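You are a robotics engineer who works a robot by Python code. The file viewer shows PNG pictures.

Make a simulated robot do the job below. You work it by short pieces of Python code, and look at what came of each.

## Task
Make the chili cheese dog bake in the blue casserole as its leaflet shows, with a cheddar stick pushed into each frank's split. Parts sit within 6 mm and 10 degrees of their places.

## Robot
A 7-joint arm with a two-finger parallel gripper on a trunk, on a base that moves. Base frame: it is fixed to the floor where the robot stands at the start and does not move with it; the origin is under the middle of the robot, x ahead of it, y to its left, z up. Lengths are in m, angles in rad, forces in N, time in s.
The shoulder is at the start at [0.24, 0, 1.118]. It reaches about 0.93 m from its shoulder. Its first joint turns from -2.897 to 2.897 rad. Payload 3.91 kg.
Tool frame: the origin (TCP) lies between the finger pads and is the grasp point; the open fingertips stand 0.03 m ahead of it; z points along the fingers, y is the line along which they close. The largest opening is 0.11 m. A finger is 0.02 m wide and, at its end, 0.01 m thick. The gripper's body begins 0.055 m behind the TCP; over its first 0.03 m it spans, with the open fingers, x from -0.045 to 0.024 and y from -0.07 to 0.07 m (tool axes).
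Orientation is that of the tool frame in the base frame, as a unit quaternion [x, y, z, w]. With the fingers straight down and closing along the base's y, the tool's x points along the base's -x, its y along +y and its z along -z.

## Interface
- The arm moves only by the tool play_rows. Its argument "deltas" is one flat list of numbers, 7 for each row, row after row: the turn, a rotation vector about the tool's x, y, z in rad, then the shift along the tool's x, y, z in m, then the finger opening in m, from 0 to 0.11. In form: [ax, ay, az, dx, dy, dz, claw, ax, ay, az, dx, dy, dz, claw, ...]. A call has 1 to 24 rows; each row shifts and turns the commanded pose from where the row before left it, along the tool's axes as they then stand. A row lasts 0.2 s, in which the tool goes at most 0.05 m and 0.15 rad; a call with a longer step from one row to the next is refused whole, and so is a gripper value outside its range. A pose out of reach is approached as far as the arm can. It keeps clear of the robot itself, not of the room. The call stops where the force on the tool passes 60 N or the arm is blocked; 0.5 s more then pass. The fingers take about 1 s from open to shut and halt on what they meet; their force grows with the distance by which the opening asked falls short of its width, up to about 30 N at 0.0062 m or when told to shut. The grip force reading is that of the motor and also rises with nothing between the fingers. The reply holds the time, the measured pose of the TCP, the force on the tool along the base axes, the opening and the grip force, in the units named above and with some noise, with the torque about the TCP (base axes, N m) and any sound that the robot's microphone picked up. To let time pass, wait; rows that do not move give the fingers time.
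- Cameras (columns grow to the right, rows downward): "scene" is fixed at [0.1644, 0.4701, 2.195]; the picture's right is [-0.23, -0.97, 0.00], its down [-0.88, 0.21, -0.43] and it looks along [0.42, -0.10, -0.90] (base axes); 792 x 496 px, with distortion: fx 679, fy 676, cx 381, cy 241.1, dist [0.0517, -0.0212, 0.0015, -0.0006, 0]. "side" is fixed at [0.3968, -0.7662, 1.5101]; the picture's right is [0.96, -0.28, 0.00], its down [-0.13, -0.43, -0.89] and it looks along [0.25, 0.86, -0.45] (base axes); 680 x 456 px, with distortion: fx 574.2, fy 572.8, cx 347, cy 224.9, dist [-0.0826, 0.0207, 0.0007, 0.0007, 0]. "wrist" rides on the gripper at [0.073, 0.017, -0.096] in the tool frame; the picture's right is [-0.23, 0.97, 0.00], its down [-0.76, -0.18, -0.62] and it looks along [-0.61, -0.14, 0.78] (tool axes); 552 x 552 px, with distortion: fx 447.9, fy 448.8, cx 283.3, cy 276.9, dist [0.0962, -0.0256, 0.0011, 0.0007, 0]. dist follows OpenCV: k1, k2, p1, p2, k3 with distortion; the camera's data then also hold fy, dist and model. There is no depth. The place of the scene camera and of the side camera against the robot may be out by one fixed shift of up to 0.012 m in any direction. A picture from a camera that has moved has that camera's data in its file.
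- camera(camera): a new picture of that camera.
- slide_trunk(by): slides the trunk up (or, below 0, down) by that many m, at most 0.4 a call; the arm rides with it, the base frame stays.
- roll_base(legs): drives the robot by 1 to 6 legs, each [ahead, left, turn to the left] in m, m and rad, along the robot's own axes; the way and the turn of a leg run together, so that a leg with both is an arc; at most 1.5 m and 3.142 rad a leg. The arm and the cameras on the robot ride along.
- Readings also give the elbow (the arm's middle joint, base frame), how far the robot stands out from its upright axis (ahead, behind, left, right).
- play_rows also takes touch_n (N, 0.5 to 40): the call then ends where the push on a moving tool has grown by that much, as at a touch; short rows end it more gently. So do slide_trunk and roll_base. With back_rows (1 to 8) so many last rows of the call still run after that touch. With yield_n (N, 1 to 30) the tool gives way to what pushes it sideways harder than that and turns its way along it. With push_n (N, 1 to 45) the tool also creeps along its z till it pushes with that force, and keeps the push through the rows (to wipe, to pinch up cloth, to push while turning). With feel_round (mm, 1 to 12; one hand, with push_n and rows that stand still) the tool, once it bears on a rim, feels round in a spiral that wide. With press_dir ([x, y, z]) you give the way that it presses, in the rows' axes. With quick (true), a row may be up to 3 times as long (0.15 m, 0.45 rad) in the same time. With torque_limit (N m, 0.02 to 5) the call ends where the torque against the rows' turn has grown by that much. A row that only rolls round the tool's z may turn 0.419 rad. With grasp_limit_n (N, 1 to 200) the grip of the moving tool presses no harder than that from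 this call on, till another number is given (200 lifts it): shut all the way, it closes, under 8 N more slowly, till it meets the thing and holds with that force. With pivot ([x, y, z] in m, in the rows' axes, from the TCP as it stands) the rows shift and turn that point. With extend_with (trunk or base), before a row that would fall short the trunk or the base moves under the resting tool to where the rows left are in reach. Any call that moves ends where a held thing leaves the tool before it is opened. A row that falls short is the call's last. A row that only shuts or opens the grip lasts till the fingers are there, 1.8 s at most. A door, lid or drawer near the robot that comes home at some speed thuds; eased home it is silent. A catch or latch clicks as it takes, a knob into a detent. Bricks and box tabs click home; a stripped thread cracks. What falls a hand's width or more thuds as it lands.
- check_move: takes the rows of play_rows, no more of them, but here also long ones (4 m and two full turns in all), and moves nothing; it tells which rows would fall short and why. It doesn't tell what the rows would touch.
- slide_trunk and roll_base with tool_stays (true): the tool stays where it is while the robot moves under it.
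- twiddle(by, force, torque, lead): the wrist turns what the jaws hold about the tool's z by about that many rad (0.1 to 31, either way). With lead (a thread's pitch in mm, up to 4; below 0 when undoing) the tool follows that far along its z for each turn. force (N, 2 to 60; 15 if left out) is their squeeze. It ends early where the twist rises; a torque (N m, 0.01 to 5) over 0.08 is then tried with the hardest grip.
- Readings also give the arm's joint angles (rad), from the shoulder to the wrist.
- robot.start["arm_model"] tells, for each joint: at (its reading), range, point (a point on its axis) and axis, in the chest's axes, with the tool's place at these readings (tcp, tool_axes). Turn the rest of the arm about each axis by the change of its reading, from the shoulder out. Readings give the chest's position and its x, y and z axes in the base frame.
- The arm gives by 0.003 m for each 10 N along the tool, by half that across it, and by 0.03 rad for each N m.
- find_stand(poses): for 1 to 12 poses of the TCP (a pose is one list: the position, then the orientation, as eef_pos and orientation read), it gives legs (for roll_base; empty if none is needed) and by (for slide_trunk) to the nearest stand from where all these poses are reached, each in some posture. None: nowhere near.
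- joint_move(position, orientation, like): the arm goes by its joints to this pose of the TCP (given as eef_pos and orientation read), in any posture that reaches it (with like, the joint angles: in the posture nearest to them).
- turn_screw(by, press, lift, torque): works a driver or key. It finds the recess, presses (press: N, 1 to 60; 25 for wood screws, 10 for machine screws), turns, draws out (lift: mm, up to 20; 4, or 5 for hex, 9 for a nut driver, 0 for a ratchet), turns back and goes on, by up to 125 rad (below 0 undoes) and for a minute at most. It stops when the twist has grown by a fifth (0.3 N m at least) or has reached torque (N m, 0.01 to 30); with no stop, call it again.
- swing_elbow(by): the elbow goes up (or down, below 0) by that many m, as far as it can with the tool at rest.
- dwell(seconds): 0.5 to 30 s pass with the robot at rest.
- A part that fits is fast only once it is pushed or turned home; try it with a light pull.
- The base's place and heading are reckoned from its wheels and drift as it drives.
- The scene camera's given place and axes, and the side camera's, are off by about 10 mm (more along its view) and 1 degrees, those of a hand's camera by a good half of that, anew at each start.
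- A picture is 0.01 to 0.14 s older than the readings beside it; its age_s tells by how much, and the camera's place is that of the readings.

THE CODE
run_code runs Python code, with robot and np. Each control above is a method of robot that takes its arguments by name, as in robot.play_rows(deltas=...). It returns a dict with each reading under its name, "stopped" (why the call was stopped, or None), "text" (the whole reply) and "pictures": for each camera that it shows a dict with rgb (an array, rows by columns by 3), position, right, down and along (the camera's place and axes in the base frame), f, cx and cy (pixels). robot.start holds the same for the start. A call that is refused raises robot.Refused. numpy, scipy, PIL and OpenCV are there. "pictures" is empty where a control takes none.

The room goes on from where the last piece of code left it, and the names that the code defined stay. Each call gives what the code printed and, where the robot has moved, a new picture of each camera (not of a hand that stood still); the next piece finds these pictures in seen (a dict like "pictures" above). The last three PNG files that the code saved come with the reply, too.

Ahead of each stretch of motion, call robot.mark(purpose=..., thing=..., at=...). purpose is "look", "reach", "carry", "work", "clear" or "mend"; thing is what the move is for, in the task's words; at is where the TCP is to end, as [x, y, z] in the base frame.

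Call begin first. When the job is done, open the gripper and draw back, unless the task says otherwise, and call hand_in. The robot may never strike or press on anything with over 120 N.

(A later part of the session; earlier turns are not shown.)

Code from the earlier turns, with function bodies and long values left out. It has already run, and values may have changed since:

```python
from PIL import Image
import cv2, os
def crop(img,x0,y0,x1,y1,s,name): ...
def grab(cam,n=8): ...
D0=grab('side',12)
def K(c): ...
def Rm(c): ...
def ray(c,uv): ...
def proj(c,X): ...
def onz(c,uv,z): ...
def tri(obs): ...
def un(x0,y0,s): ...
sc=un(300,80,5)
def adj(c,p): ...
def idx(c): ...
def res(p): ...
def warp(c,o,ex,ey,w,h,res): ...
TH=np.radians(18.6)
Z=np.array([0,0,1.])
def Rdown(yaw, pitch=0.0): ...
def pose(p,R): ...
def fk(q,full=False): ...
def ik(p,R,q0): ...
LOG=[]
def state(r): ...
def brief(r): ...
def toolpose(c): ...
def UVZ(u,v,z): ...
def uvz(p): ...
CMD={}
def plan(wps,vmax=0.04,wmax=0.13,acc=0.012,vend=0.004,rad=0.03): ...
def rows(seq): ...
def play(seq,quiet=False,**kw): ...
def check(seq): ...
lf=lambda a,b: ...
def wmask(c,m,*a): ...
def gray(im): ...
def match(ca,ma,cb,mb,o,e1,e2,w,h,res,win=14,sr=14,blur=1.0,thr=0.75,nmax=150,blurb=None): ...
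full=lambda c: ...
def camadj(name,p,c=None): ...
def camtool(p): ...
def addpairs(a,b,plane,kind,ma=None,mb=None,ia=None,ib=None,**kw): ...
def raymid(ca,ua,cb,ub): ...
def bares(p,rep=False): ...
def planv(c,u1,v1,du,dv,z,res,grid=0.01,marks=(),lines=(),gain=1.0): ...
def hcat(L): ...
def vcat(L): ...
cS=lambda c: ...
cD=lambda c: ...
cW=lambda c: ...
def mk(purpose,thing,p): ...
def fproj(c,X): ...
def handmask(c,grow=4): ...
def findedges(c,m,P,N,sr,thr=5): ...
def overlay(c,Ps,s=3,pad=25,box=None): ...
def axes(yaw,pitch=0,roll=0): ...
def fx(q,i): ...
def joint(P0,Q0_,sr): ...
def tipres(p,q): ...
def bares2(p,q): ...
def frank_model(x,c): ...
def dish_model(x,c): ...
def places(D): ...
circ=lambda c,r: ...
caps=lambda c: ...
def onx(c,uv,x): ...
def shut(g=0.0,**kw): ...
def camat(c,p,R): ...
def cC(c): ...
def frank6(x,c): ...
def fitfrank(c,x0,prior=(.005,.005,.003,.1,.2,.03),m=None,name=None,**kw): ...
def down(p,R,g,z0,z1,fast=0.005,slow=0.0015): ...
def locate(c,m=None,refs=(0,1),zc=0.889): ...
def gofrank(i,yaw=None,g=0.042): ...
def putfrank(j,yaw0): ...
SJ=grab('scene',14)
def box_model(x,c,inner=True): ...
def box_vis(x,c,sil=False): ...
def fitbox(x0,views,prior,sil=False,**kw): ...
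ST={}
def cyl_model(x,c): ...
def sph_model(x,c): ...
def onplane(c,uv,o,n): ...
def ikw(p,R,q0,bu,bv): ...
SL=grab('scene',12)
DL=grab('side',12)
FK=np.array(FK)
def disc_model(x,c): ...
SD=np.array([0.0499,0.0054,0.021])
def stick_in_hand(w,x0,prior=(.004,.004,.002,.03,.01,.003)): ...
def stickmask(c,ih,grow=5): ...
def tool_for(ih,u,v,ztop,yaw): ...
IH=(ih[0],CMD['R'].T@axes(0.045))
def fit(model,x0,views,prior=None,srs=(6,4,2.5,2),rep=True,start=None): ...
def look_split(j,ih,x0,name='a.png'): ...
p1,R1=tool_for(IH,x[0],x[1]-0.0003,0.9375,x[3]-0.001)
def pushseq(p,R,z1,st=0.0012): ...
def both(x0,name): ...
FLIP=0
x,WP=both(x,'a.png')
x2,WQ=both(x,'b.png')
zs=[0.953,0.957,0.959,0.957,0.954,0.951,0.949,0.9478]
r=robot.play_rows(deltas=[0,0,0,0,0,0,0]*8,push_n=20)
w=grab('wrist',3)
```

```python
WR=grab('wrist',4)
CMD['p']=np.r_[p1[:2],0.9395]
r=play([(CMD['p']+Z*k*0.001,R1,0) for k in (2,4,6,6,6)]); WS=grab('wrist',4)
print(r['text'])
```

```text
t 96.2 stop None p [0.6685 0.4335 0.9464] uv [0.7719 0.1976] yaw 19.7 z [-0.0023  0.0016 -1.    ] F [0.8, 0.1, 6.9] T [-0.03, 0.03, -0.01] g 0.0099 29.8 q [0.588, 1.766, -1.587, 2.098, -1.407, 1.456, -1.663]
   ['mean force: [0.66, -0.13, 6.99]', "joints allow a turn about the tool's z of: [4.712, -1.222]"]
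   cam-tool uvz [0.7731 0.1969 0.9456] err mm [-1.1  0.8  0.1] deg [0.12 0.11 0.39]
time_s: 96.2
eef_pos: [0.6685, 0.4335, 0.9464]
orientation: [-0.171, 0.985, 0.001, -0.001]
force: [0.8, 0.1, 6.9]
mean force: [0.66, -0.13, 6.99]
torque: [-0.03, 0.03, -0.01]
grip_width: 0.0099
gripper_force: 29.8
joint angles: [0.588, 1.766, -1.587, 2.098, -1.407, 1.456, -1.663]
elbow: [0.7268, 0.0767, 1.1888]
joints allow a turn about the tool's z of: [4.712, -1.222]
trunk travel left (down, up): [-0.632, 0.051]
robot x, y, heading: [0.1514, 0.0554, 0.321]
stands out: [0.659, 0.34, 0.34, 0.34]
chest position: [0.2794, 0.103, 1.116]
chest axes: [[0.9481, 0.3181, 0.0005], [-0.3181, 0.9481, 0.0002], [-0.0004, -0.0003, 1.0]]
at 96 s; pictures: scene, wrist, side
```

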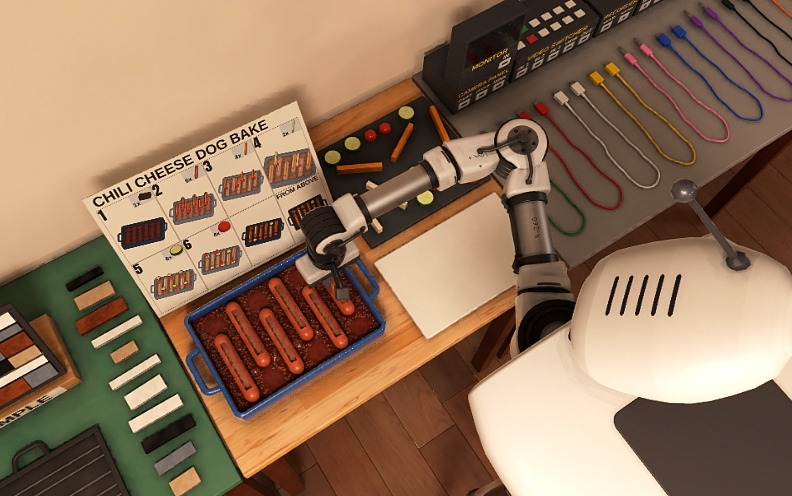

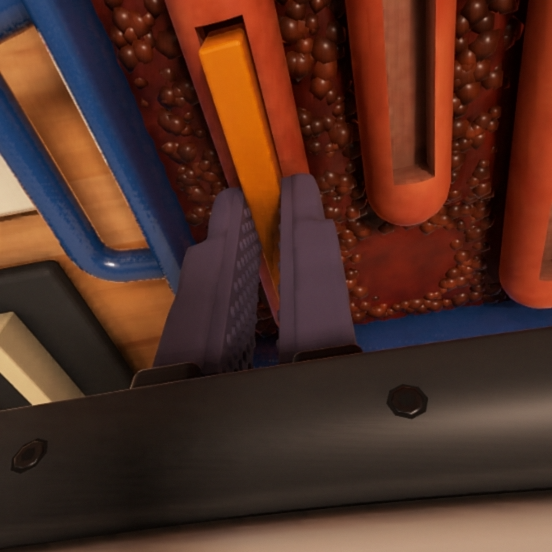

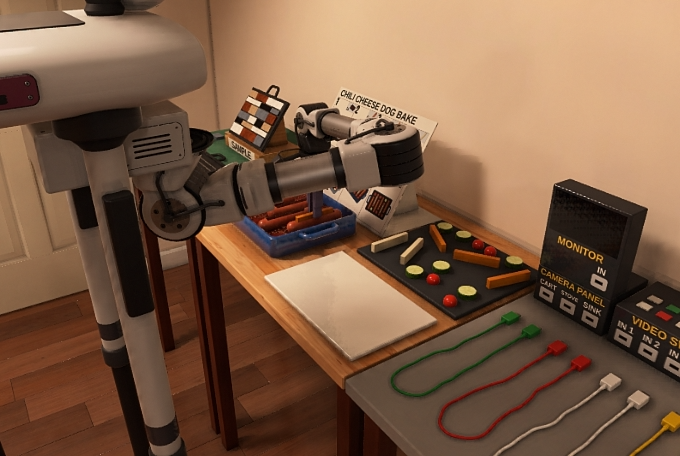

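```python
CMD['p']=np.r_[p1[:2],0.9436]
r=play([(CMD['p']+Z*k*0.001,R1,0) for k in (2,3.6,3.6,3.6,3.6)]); WT=grab('wrist',4)
r=play([(CMD['p']+Z*k*0.001,R1,0) for k in (1,2,2,2,2)]); WU=grab('wrist',4)
def shift(a,b,box):
    x0,y0,x1,y1=box; A=gray(a['rgb'].astype(np.uint8))[y0:y1,x0:x1]; B=gray(b['rgb'].astype(np.uint8))
    Wm=np.array([[1,0,x0],[0,1,y0]],np.float32); _,Wm=cv2.findTransformECC(A,B,Wm,cv2.MOTION_TRANSLATION,(3,60,1e-5),None,3); return np.round(Wm[:,2]-[x0,y0],2)
for nm,w in dict(Q=WQ,R=WR,T=WT,U=WU).items(): print(nm,'slot corner L',shift(WS,w,(185,18,200,36)),'R',shift(WS,w,(236,8,256,26)),'stick',shift(WS,w,(196,45,225,65)),'beans',shift(WS,w,(135,110,185,160)))
hcat([Image.fromarray(w['rgb'].astype(np.uint8)[0:130,160:300]).resize((560,520),Image.BICUBIC) for w in (WS,WT,WU)]).save('a.png')
```

```text
t 97.3 stop None p [0.6686 0.4336 0.9479] uv [0.772  0.1977] yaw 19.7 z [-0.0023  0.0016 -1.    ] F [0.0, -0.8, 0.4] T [0.02, 0.02, -0.01] g 0.0099 28.9 q [0.588, 1.768, -1.583, 2.098, -1.403, 1.457, -1.663]
   ['mean force: [0.11, 0.01, -0.08]', "joints allow a turn about the tool's z of: [4.712, -1.222]"]
   cam-tool uvz [0.7723 0.1963 0.9469] err mm [-1.8  0.3 -0.3] deg [0.12 0.17 0.22]
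t 98.4 stop None p [0.669  0.4332 0.9501] uv [0.7722 0.1972] yaw 19.7 z [-0.0023  0.0016 -1.    ] F [-0.1, -0.4, -1.4] T [-0.02, -0.01, -0.01] g 0.0099 28.8 q [0.59, 1.77, -1.58, 2.098, -1.4, 1.461, -1.663]
   ['mean force: [0.25, 0.04, -0.26]', "joints allow a turn about the tool's z of: [4.712, -1.222]"]
   cam-tool uvz [0.7725 0.1961 0.9494] err mm [-1.6  0.1  0.2] deg [0.07 0.2  0.35]
Q slot corner L [ 1.96 -0.05] R [0.83 0.15] stick [-0.03 -0.34] beans [ 1.79 -1.68]
R slot corner L [ 0.29 -0.05] R [ 0.3  -0.07] stick [0.   0.05] beans [0.07 0.11]
T slot corner L [ 0.87 -0.98] R [ 0.34 -0.83] stick [-0.01  0.03] beans [ 0.66 -1.26]
U slot corner L [ 1.98 -2.67] R [ 0.73 -2.39] stick [-0.08 -0.12] beans [ 1.74 -3.64]
at 98 s; pictures: scene, wrist, side, a.png
```

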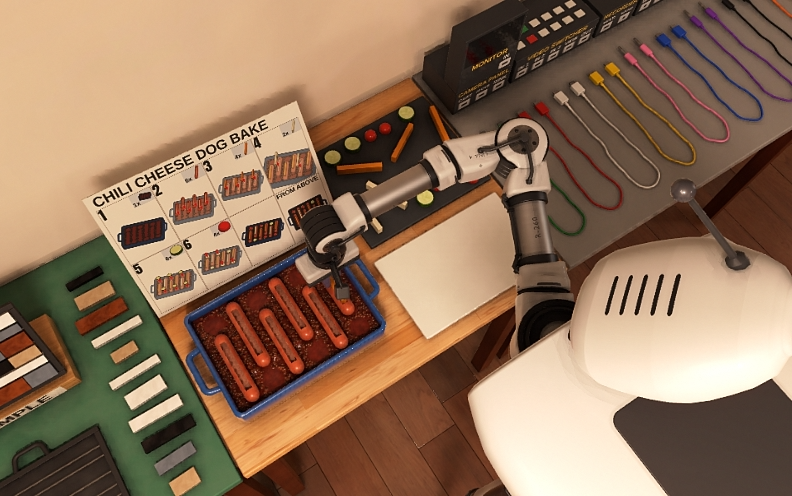

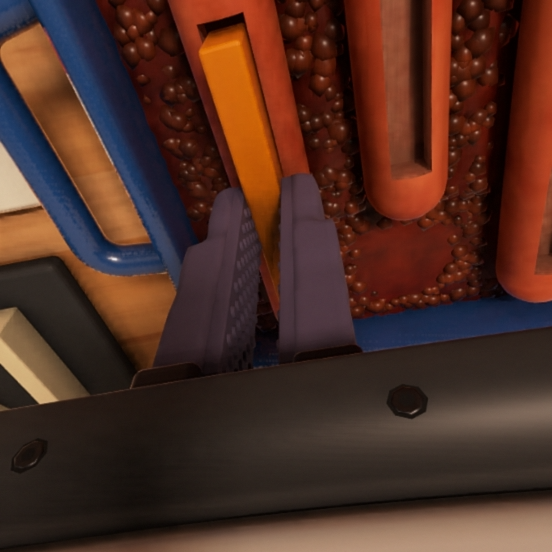

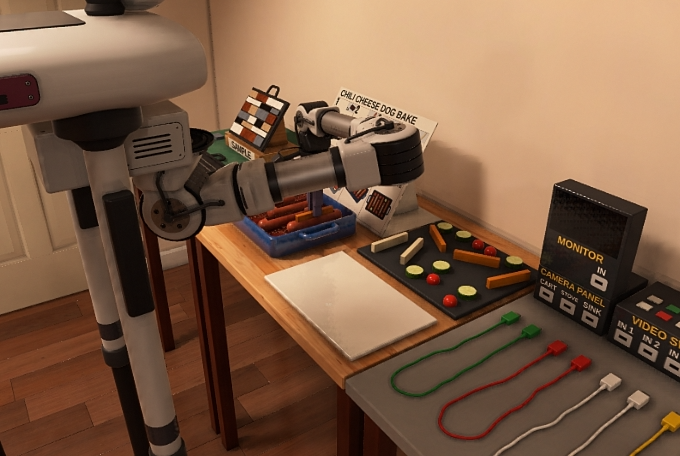

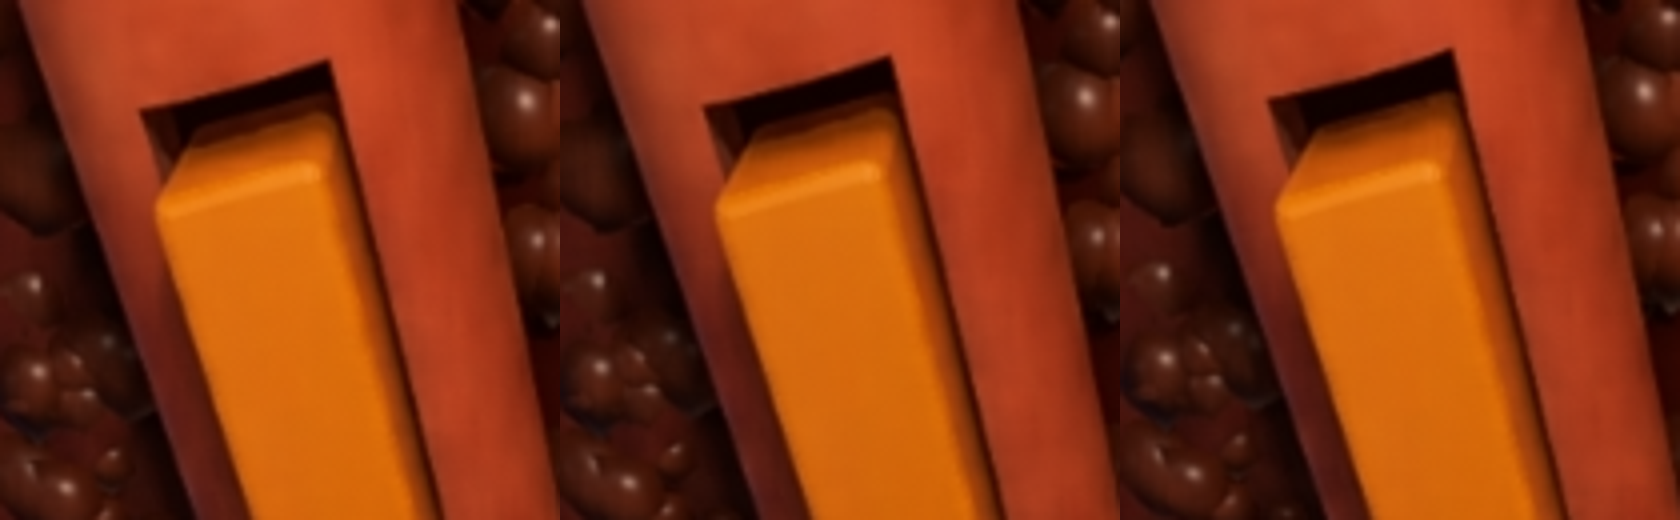

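```python
r=play([(np.r_[p1[:2],z],R1,0) for z in (0.9475,0.946,0.9445,0.943,0.943,0.946,0.946)]); WV=grab('wrist',4)
mk('clear','orange cheddar stick',CMD['p']+0.04*Z)
r=shut(0.024); WW=grab('wrist',6)
for nm,w in dict(V=WV,W=WW).items(): print(nm,'slot corner L',shift(WS,w,(185,18,200,36)),'R',shift(WS,w,(236,8,256,26)),'stick',shift(WS,w,(196,45,225,65)),'beans',shift(WS,w,(135,110,185,160)))
c=cC(WW); m=handmask(WW)
xs=fitbox(np.r_[uvz(CMD['p']+CMD['R']@IH[0]),x[3],0,0,SD],[(c,m)],[.004,.004,.004,.03,.05,.02,1e-4,1e-4,1e-4],sil=True,srs=(6,4,2)); print(xs)
overlay(c,[fitbox.mod(xs,c)[0]],s=3,box=(120,0,440,390)).save('a.png')
```

```text
t 99.9 stop None p [0.6682 0.4332 0.9469] uv [0.7715 0.1974] yaw 19.7 z [-0.0023  0.0016 -1.    ] F [0.2, -0.2, 2.9] T [-0.02, 0.0, 0.03] g 0.0099 29.2 q [0.588, 1.766, -1.587, 2.098, -1.407, 1.457, -1.663]
   ["joints allow a turn about the tool's z of: [4.712, -1.222]"]
   cam-tool uvz [0.7733 0.1974 0.9456] err mm [-0.8  1.4 -0.4] deg [0.15 0.13 0.28]
t 100.7 stop None p [0.6685 0.434  0.946 ] uv [0.772  0.1981] yaw 19.7 z [-0.0023  0.0016 -1.    ] F [0.1, -0.9, -0.3] T [0.0, 0.03, 0.01] g 0.0236 0.1 q [0.588, 1.765, -1.588, 2.098, -1.408, 1.456, -1.662]
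   ['mean force: [0.14, 0.02, 1.85]', "joints allow a turn about the tool's z of: [4.712, -1.222]"]
   cam-tool uvz [0.7735 0.1967 0.945 ] err mm [-0.6  0.7 -1. ] deg [0.14 0.01 0.43]
V slot corner L [ 0.21 -0.5 ] R [ 0.22 -0.42] stick [0.02 0.02] beans [ 0.07 -0.3 ]
W slot corner L [-0.54  0.14] R [-0.02  0.05] stick [-0.58  0.98] beans [-0.41  0.79]
n [65] med px 0.11
[ 0.775   0.1957  0.9231  0.0177 -0.0154 -0.0086  0.0499  0.0054  0.021 ]
at 101 s; pictures: scene, wrist, side, a.png
```

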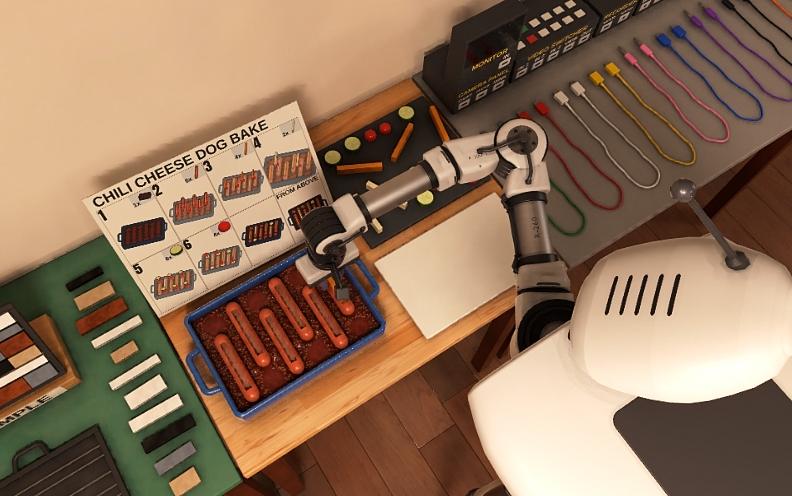

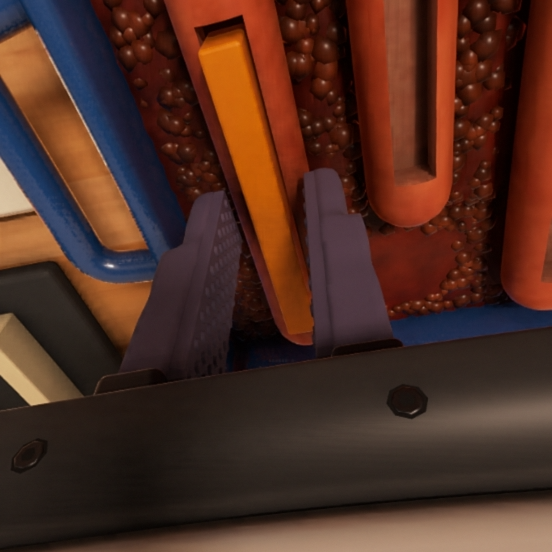

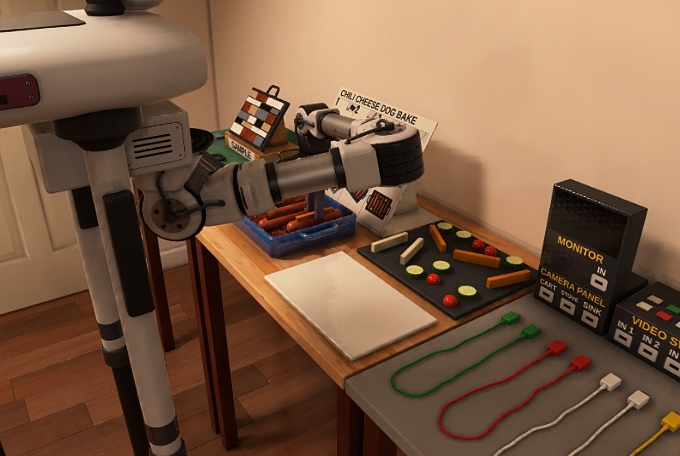

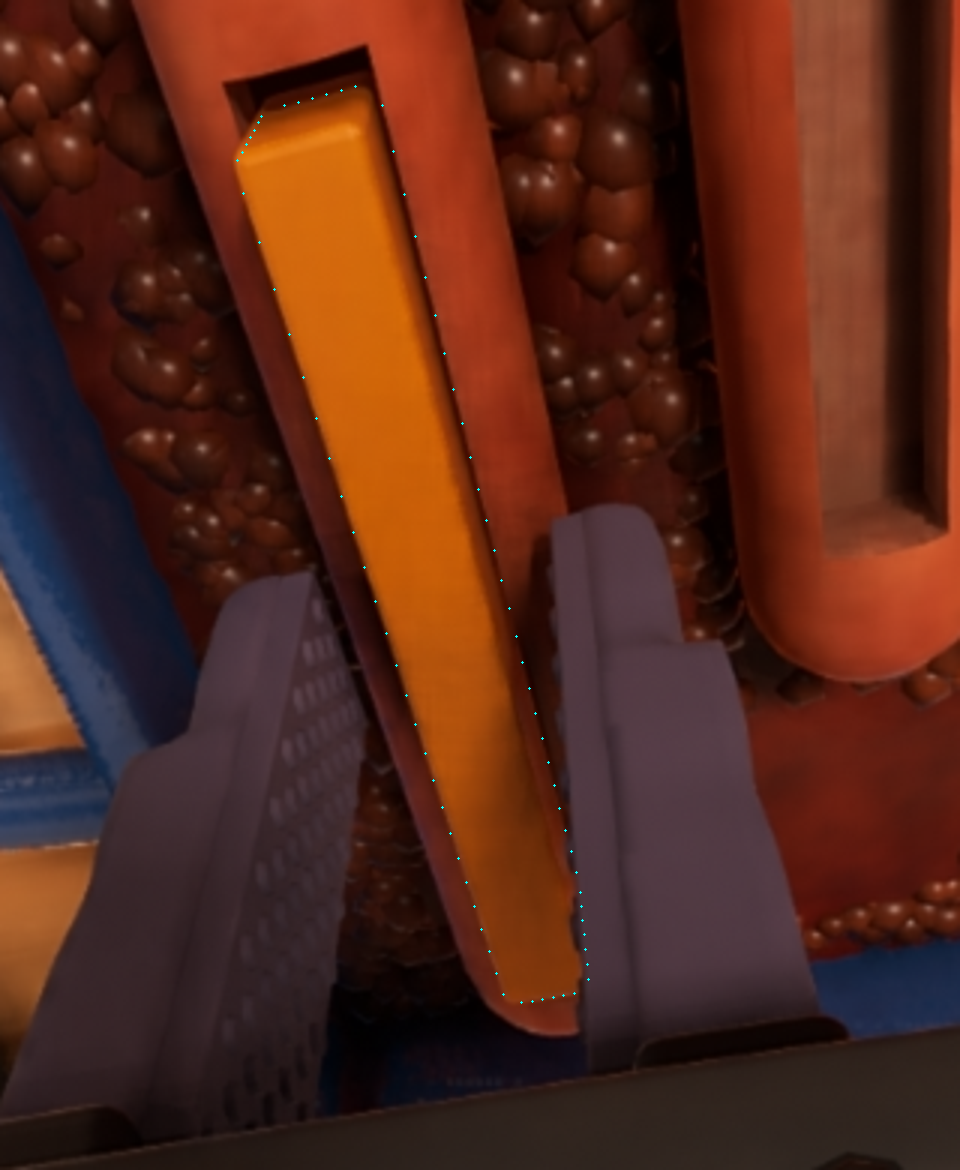

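```python
SW=grab('scene',8); DW=grab('side',8)
def boxpts(lo,hi,n=7):
    g=np.array(np.meshgrid(*[np.linspace(a,b,n) for a,b in zip(lo,hi)])).reshape(3,-1).T
    on=sum(np.isclose(g[:,i],lo[i])|np.isclose(g[:,i],hi[i]) for i in range(3)); return g[on>=2]
def ring(r,z,n=24): t=np.linspace(0,2*np.pi,n,endpoint=False); return np.c_[r*np.cos(t),r*np.sin(t),z+0*t]
HP={'body':boxpts([-.045,-.06,-.095],[.024,.06,-.055],13),'cam':boxpts([.062,.002,-.125],[.10,.038,-.088],4),'wrist':np.vstack([ring(.045,z) for z in(-.11,-.14)]+[ring(.06,z) for z in(-.17,-.205,-.25)])}
def show_hand(c,p,R,s): return overlay(c,[p+P@R.T for P in HP.values()],s=s,pad=12)
pL,RL=UVZ(0.8757,-0.1556,0.972),Rdown(TH+0.048)
hcat([show_hand(cS(SL),pL,RL,7),show_hand(cD(DL),pL,RL,6)]).save('a.png')
crop(DW['rgb'].clip(0,255),370,130,470,260,8,'b.png')
```

```text
at 101 s; pictures: a.png, b.png
```

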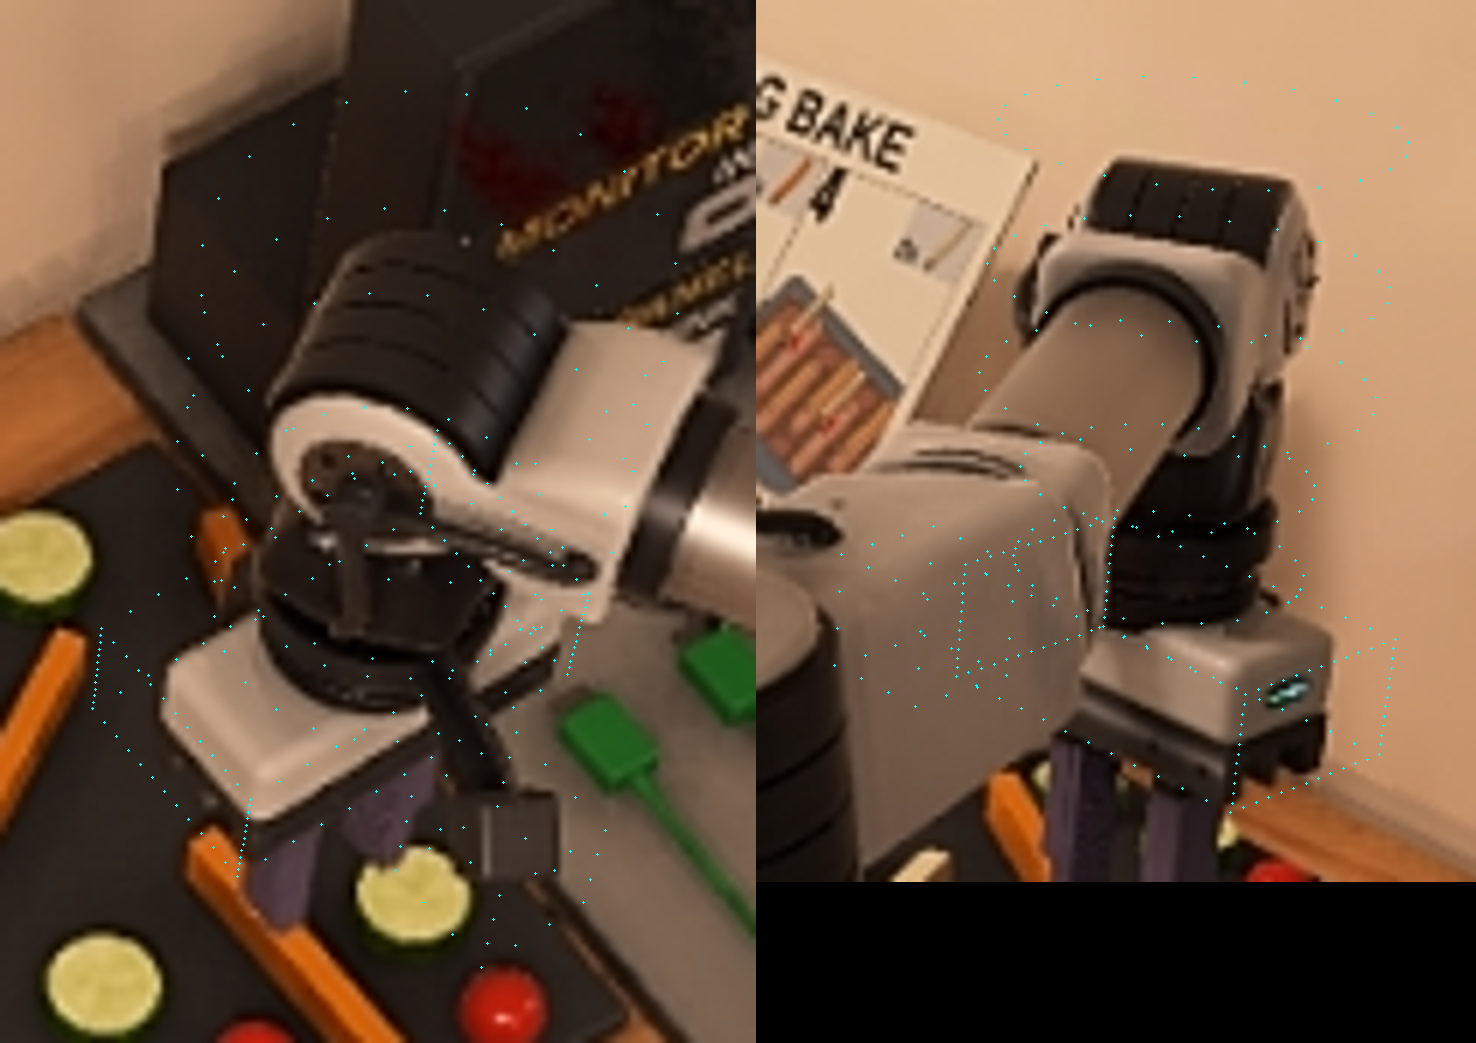

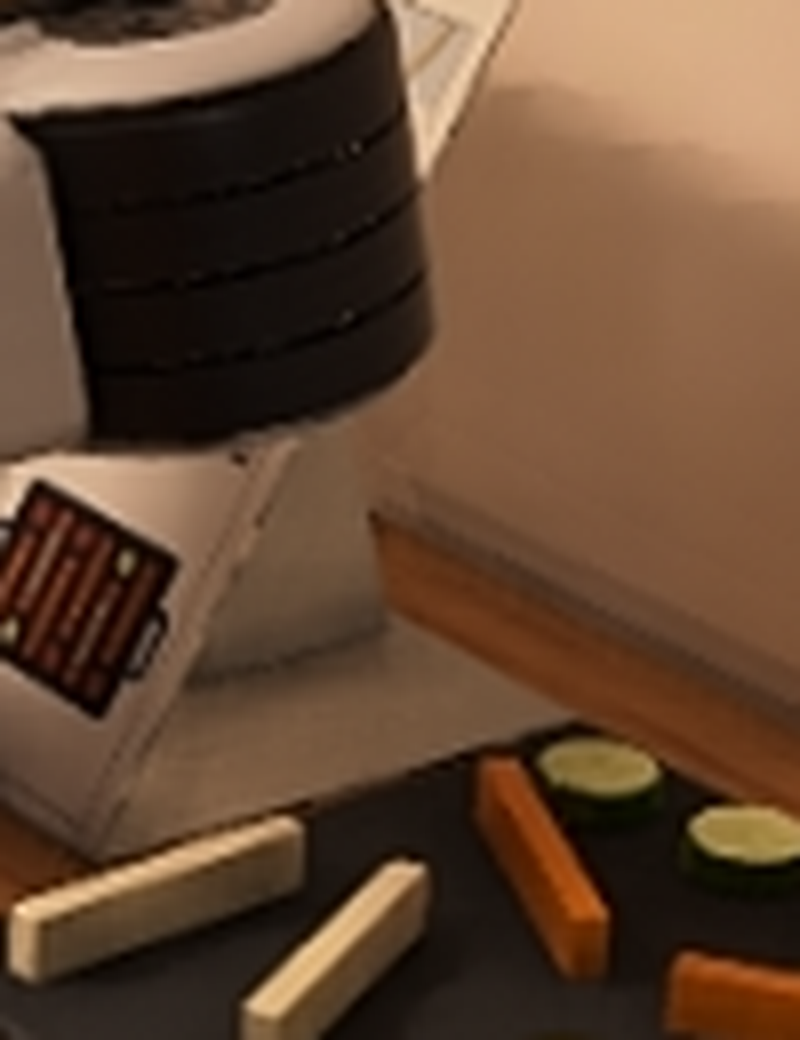

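```python
print('table back edge',uvz(onz(cS(SL),[sc(50,243),sc(520,10)],0.859)),uvz(onz(cD(DW),[un(370,130,8)(372,515),un(370,130,8)(795,735)],0.859)),'support',uvz(onz(cD(DW),[un(370,130,8)(387,627),un(370,130,8)(190,688)],0.862)))
L0=UVZ(0.8983,0.0982,0.8629); LE=UVZ(1.0478,0.0943,1.1231)-L0; LH=np.linalg.norm(LE); LE/=LH; LX=UVZ(1.0596,0.5135,1.1228)-UVZ(1.0478,0.0943,1.1231); LX-=LE*(LX@LE); LX/=np.linalg.norm(LX); LNn=np.cross(LX,LE)
def dbox(q,lo,hi): return np.linalg.norm(np.maximum(np.maximum(np.array(lo)-q,q-np.array(hi)),0),axis=1).min()
def clear(seq):
    best={}
    for p,R,*_ in seq:
        for k,P in HP.items():
            X=p+P@R.T; q=uvz(X); l=np.c_[(X-L0)@LX,(X-L0)@LE,(X-L0)@LNn]
            for o,d in (('monitor',dbox(q,[1.002,-0.43,0.86],[1.055,-0.272,1.108])),('leaflet',dbox(l,[0,0,-0.004],[0.42,LH,0.004])),('wall',1.14-q[:,0].max())):
                if d<best.get(o,(9,))[0]: best[o]=(round(float(d),3),k)
    return best
ST['o2']=fitbox(np.r_[ST['o2'][:6],SD],[(cS(SJ),None),(cD(D0),None)],[.005,.005,.0003,.1,1e-4,1e-4,1e-4,1e-4,1e-4],sil=True); print(ST['o2'])
def stick_grasp(s,yaw,pitch=0,along=0,depth=0.007):
    R=Rdown(TH+yaw,pitch); tip=UVZ(s[0],s[1],0.8903-depth)+axes(yaw)[:,0]*along
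    return tip-0.03*R[:,2],R
s4=ST['o4']; pg,Rg=stick_grasp(s4,s4[3],np.radians(18),-0.004,0.0052); hv=pg-0.055*Rg[:,2]
up=CMD['p'].copy(); up[2]=0.995; mid=hv-0.03*Rg[:,2]
seq=plan([(up,CMD['R'],0.024),(mid,Rg,0.026),(hv,Rg,0.026)],rad=0.035); print(clear(seq),clear([(pg,Rg)]),uvz(pg),uvz(hv)); check(seq+[(pg,Rg,0.026)])
```

```text
table back edge [[ 1.1473  0.0312  0.859 ]
 [ 1.1441 -0.2275  0.859 ]] [[1.1426 0.2549 0.859 ]
 [1.1425 0.0474 0.859 ]] support [[1.0814 0.1758 0.862 ]
 [0.9972 0.1746 0.862 ]]
n [78, 78] med px 0.18
[ 0.9918 -0.1207  0.8906 -0.9959  0.      0.      0.0499  0.0053  0.021 ]
{'monitor': (0.033, 'body'), 'leaflet': (0.098, 'body'), 'wall': (0.145, 'body')} {'monitor': (0.016, 'body'), 'leaflet': (0.243, 'body'), 'wall': (0.128, 'body')} [ 0.9728 -0.2152  0.9136] [ 0.9563 -0.2113  0.9659]
18 every row is in reach
at 101 s; pictures: scene, wrist, side
```

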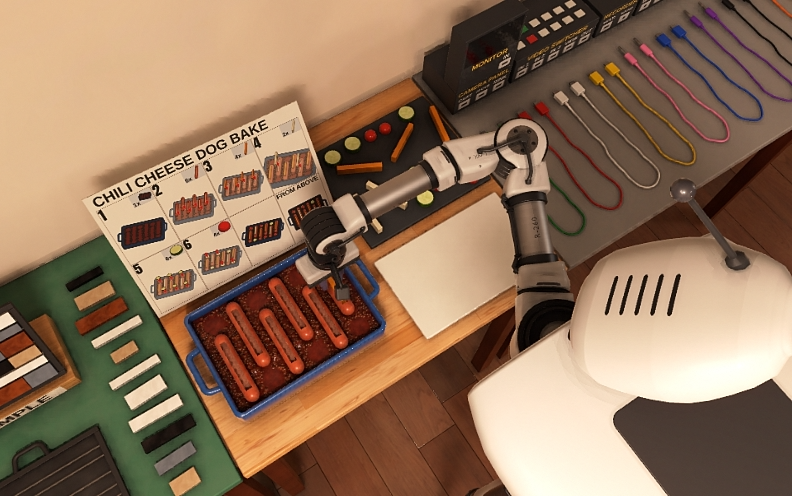

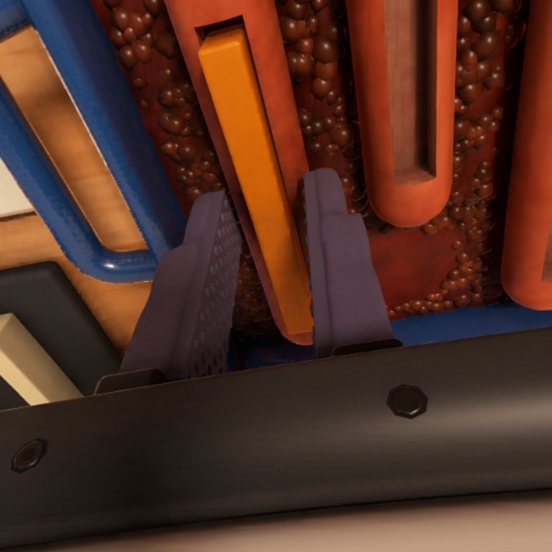

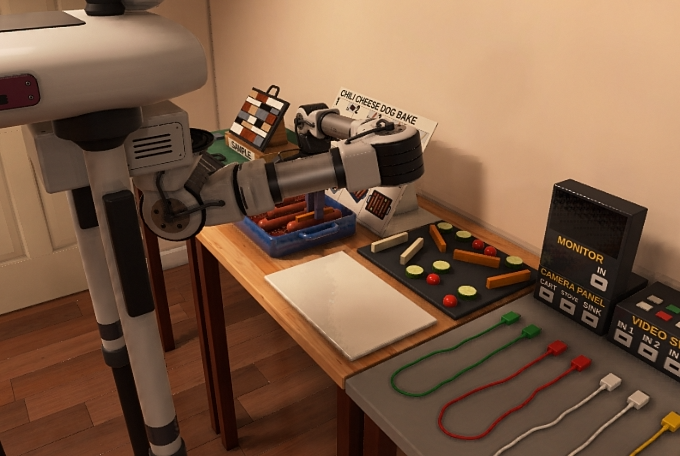

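```python
mk('reach','orange cheddar stick',pg)
r=play(seq); assert not r['stopped']
def sight_stick(s,name='a.png'):
    w=grab('wrist',4); c=cC(w); m=handmask(w)
    x=fitbox(np.r_[s[:2],0.8903,s[3],0,0,SD],[(c,m)],[.005,.005,.002,.05,1e-4,1e-4,1e-4,1e-4,1e-4],srs=(12,8,5,3,2)); print('stick',x[:4],'minus model',np.round((x[:3]-[s[0],s[1],0.8903])*1e3,1),round(np.degrees(x[3]-s[3]),2))
    overlay(c,[fitbox.mod(x,c)[0][fit.E[0][0]]],s=2,box=(60,0,500,390)).save(name); return x
x4=sight_stick(s4)
```

```text
t 104.4 stop None p [0.9723 0.1068 0.9666] uv [ 0.9556 -0.2089] yaw 5.36 z [ 0.3053  0.0261 -0.9519] F [0.1, 0.7, 0.0] T [0.04, -0.05, -0.01] g 0.0259 0.0 q [1.222, 1.689, -1.566, 1.662, -1.649, 1.325, -2.447]
   ["joints allow a turn about the tool's z of: [5.76, -0.524]"]
   cam-tool uvz [ 0.9552 -0.2108  0.9648] err mm [-1.   0.5 -1.1] deg [-0.13  0.26  0.05]
n [112] med px 0.09
stick [ 0.986  -0.2184  0.8909 -0.2343] minus model [ 0.3 -0.1  0.6] -0.01
at 104 s; pictures: scene, wrist, side, a.png
```

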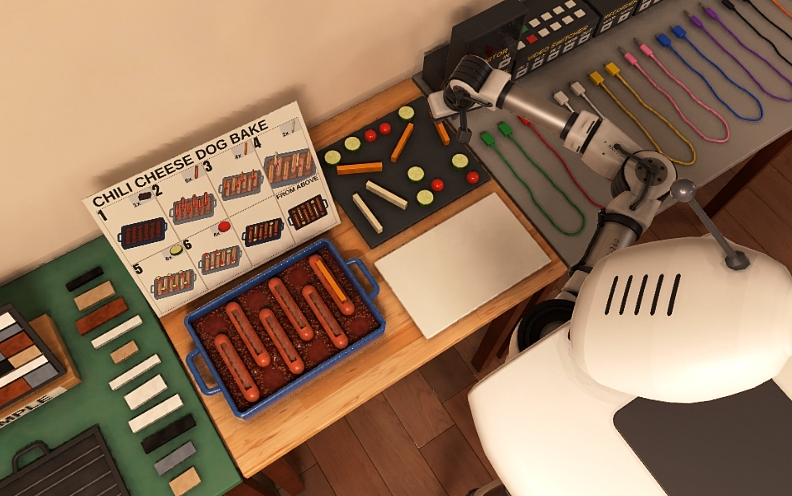

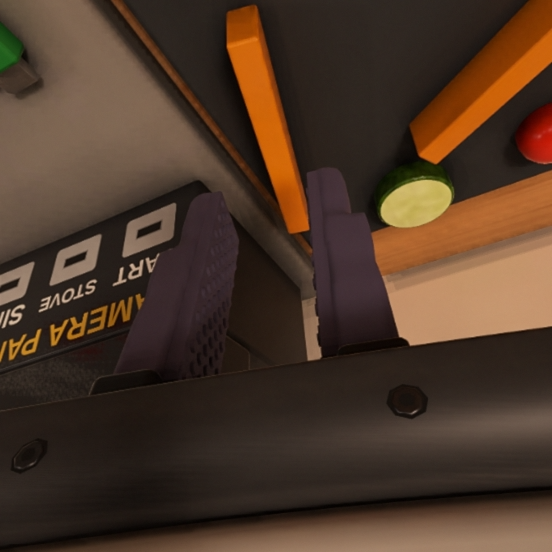

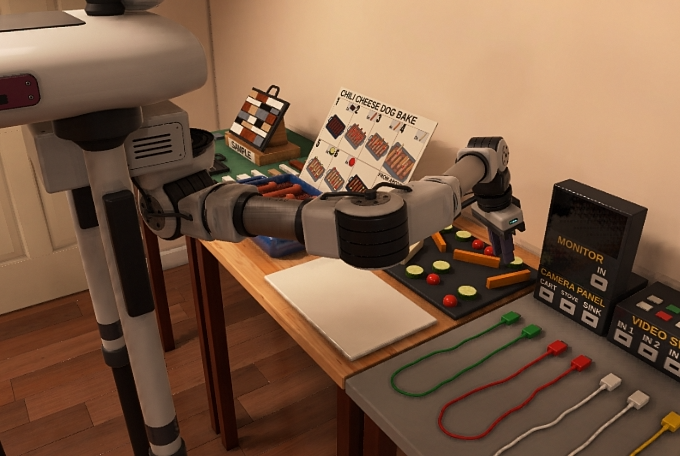

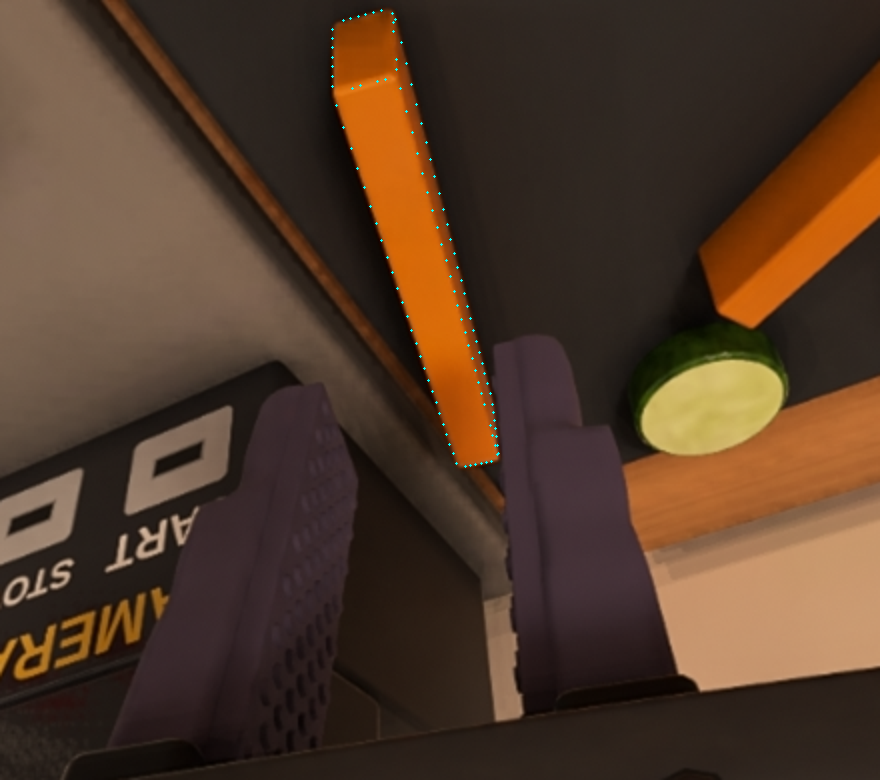

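```python
def grip_stick(x,yaw,pitch=0,along=0,depth=0.007):
    pg,Rg=stick_grasp(x,yaw,pitch,along,depth); pg=pg+Z*(x[2]-0.8903)
    r=play(plan([(pg,Rg,CMD['g'])],acc=0.008,vend=0.003),quiet=True); assert not r['stopped']
    r=shut(0.0,quiet=True,grasp_limit_n=28); print('grip',r['grip_width'],r['gripper_force'],r['force']); assert 0.008<r['grip_width']<0.012
    w=grab('wrist',4); ih=stick_in_hand(w,np.r_[x[:3],yaw,0,0],prior=(.002,.002,.001,.002,.002,.001)); print('in hand',ih[0],ih[2][:6])
    return ih[0],CMD['R'].T@axes(yaw)
IH=grip_stick(x4,x4[3],np.radians(18),-0.004,0.005)
OFF=np.array([0.0017,0.001])
def carry_stick(j,IH,thing,flip=0,back=None,via=()):
    ph,Rh=tool_for(IH,*(FK[j,:2]+OFF),0.9385,FK[j,3]+flip); mk('carry',thing,ph-0.014*Z)
    up=CMD['p']+(Z*0.082 if back is None else back); hv=ph.copy(); hv[2]=0.997
    seq=plan([(up,CMD['R'],0)]+list(via)+[(hv,Rh,0),(ph,Rh,0)],rad=0.035); print(len(seq),clear(seq))
    r=play(seq); assert not r['stopped']
    x0=FK[j].copy(); x0[:2]+=OFF; x0[2]=0.9014
    return look_split(j,IH,x0)[0]
x=carry_stick(3,IH,'orange cheddar stick',back=-0.088*CMD['R'][:,2])
```

```text
grip 0.0099 29.9 [-0.4, -0.7, -0.3]
n [67] med px 0.23
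in hand [-0.0056 -0.0004  0.0269] [ 0.9863 -0.2188  0.8906 -0.2333 -0.0007  0.    ]
21 {'monitor': (0.018, 'body'), 'leaflet': (0.101, 'body'), 'wall': (0.13, 'body')}
t 111.3 stop None p [0.6236 0.52   0.9625] uv [0.7569 0.2939] yaw 19.69 z [ 0.287   0.1019 -0.9525] F [0.1, 0.4, -0.8] T [0.01, -0.01, 0.03] g 0.0099 29.8 q [0.305, 1.841, -1.607, 2.124, -1.66, 1.471, -1.321]
   ["joints allow a turn about the tool's z of: [4.363, -1.571]"]
   cam-tool uvz [0.7573 0.291  0.962 ] err mm [-2.4  0.5 -0.4] deg [-0.1   0.24  0.23]
n [23] med px 0.17
frank [ 0.7735  0.2885  0.9018  0.0186 -0.008   0.0002] minus stick mm [ 0.16 -1.73] deg 0.3
at 111 s; pictures: scene, wrist, side, a.png
```

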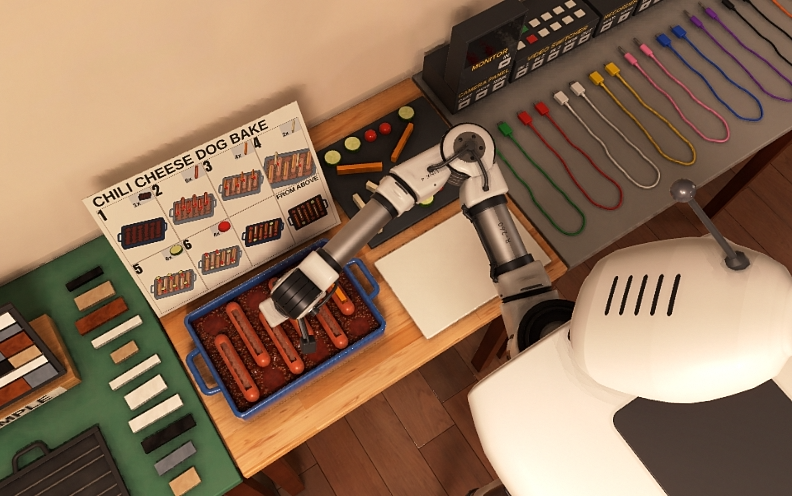

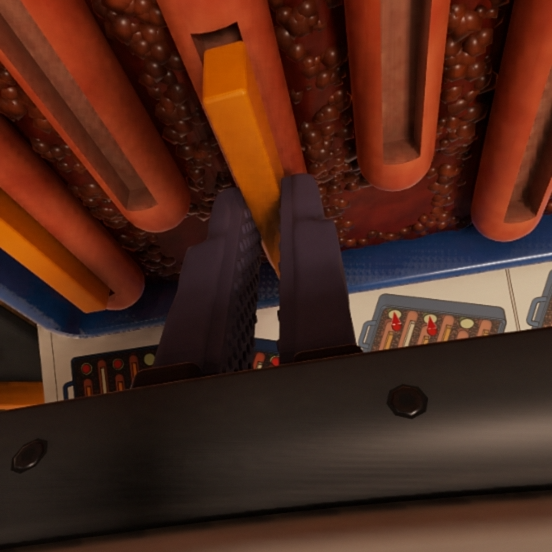

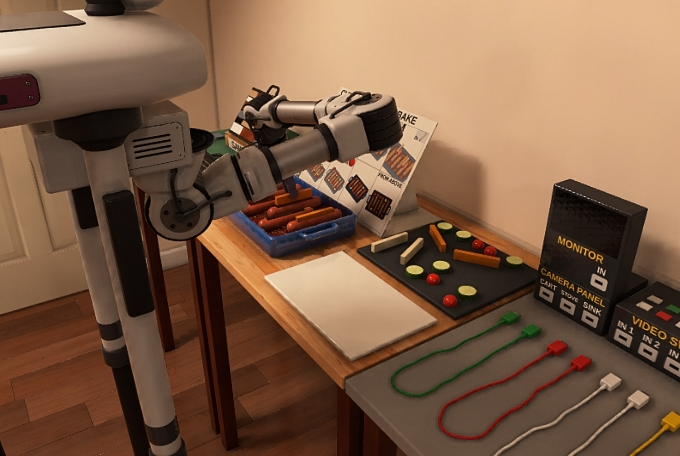

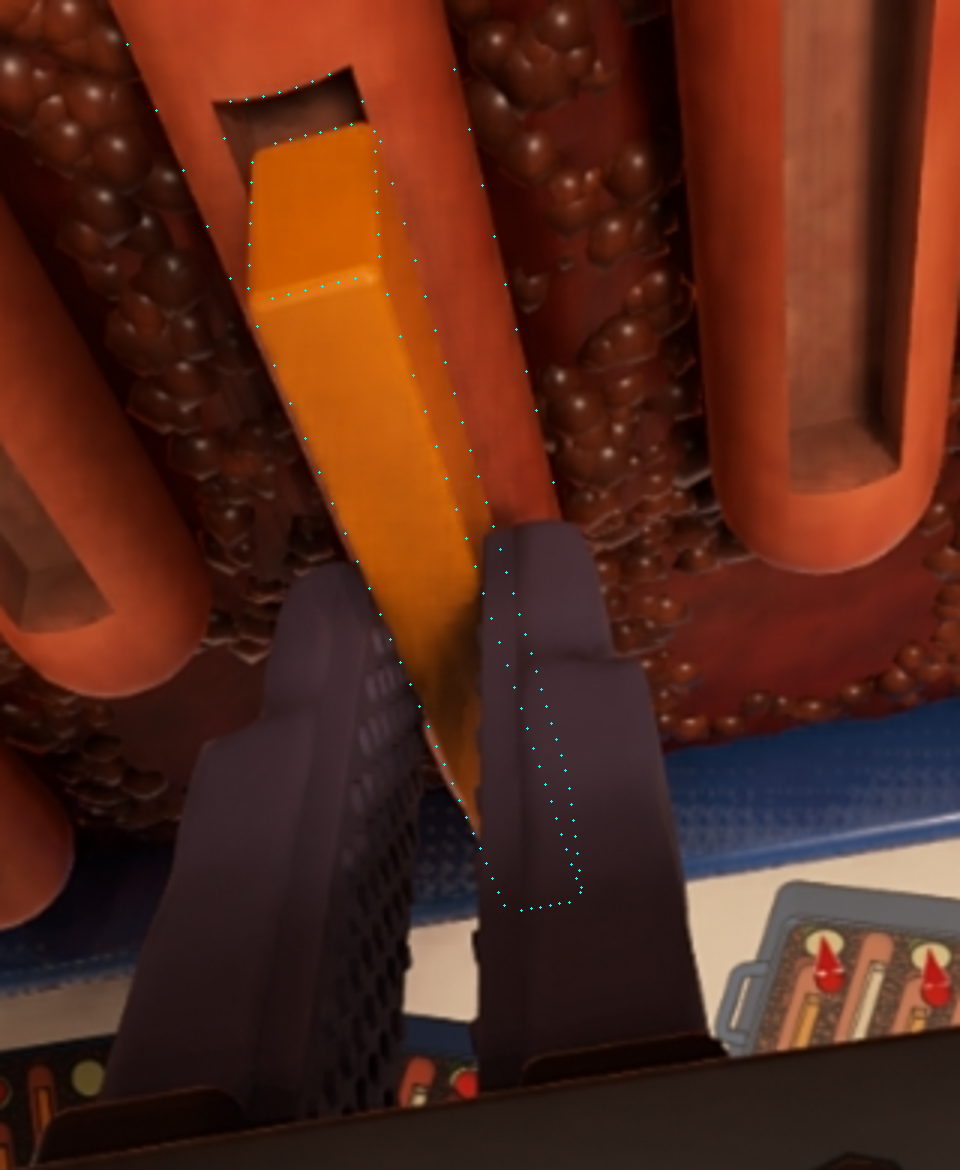

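```python
def insert(j,IH,x,thing,flip=0):
    mk('work',thing,tool_for(IH,x[0],x[1],0.9236,x[3]+flip)[0])
    yaw=(x[3]+FK[j,3])/2+0.001
    o=uvz(CMD['p']+CMD['R']@IH[0]); sgn=-np.cos(flip)
    # keep the end that the camera sees well as the anchor
    v=x[1]-x[4]*0.0125+sgn*0.04*(x[3]-yaw)
    if abs(v-o[1])>0.0008:
        p,R=tool_for(IH,x[0],v,0.937,yaw+flip); r=play([((CMD['p']+p)/2,R,0),(p,R,0)],quiet=True)
        x=look_split(j,IH,x,'b.png')[0]; yaw=(x[3]+FK[j,3])/2+0.001; v=x[1]-x[4]*0.0125+sgn*0.04*(x[3]-yaw)
        assert abs(v-uvz(CMD['p']+CMD['R']@IH[0])[1])<0.0009
    zs=[0.9365,0.935,0.933,0.930,0.927,0.9245,0.9225,0.9205,0.9185,0.918,0.918]
    seq=[tool_for(IH,x[0],v,z,yaw+flip)+(0,) for z in zs]
    r=play(seq,touch_n=22); assert not r['stopped']
    top=uvz(LOG[-1][1][0]+LOG[-1][1][1]@IH[0]); print('stick top',top,'push',r['force'])
    assert top[2]<0.926
    p,R=tool_for(IH,x[0],v,0.9236,yaw+flip); mk('clear',thing,p+0.05*Z)
    r=play([(p-0.002*Z,R,0),(p,R,0),(p,R,0.024)],quiet=True); r=shut(0.024,quiet=True) if r['grip_width']<0.02 else r
    print('open',r['grip_width'],r['force']); return x
x=insert(3,IH,x,'orange cheddar stick')
```

```text
n [32] med px 0.12
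frank [0.7734 0.2892 0.9021 0.0175 0.0012 0.0002] minus stick mm [-0.14  0.67] deg 0.03
t 114.3 stop None p [0.6248 0.5167 0.9471] uv [0.757  0.2904] yaw 19.56 z [ 0.2886  0.106  -0.9516] F [2.2, 0.9, 13.2] T [-0.07, 0.11, 0.01] g 0.0099 30.0 q [0.309, 1.824, -1.641, 2.136, -1.7, 1.45, -1.307]
   ["joints allow a turn about the tool's z of: [4.363, -1.571]"]
   cam-tool uvz [0.759  0.2893 0.9456] err mm [-0.8 -0.1  3.7] deg [ 0.1  -0.03  0.04]
stick top [0.7726 0.2892 0.9217] push [2.2, 0.9, 13.2]
open 0.0237 [-0.5, 0.4, -0.3]
at 115 s; pictures: scene, wrist, side, b.png
```

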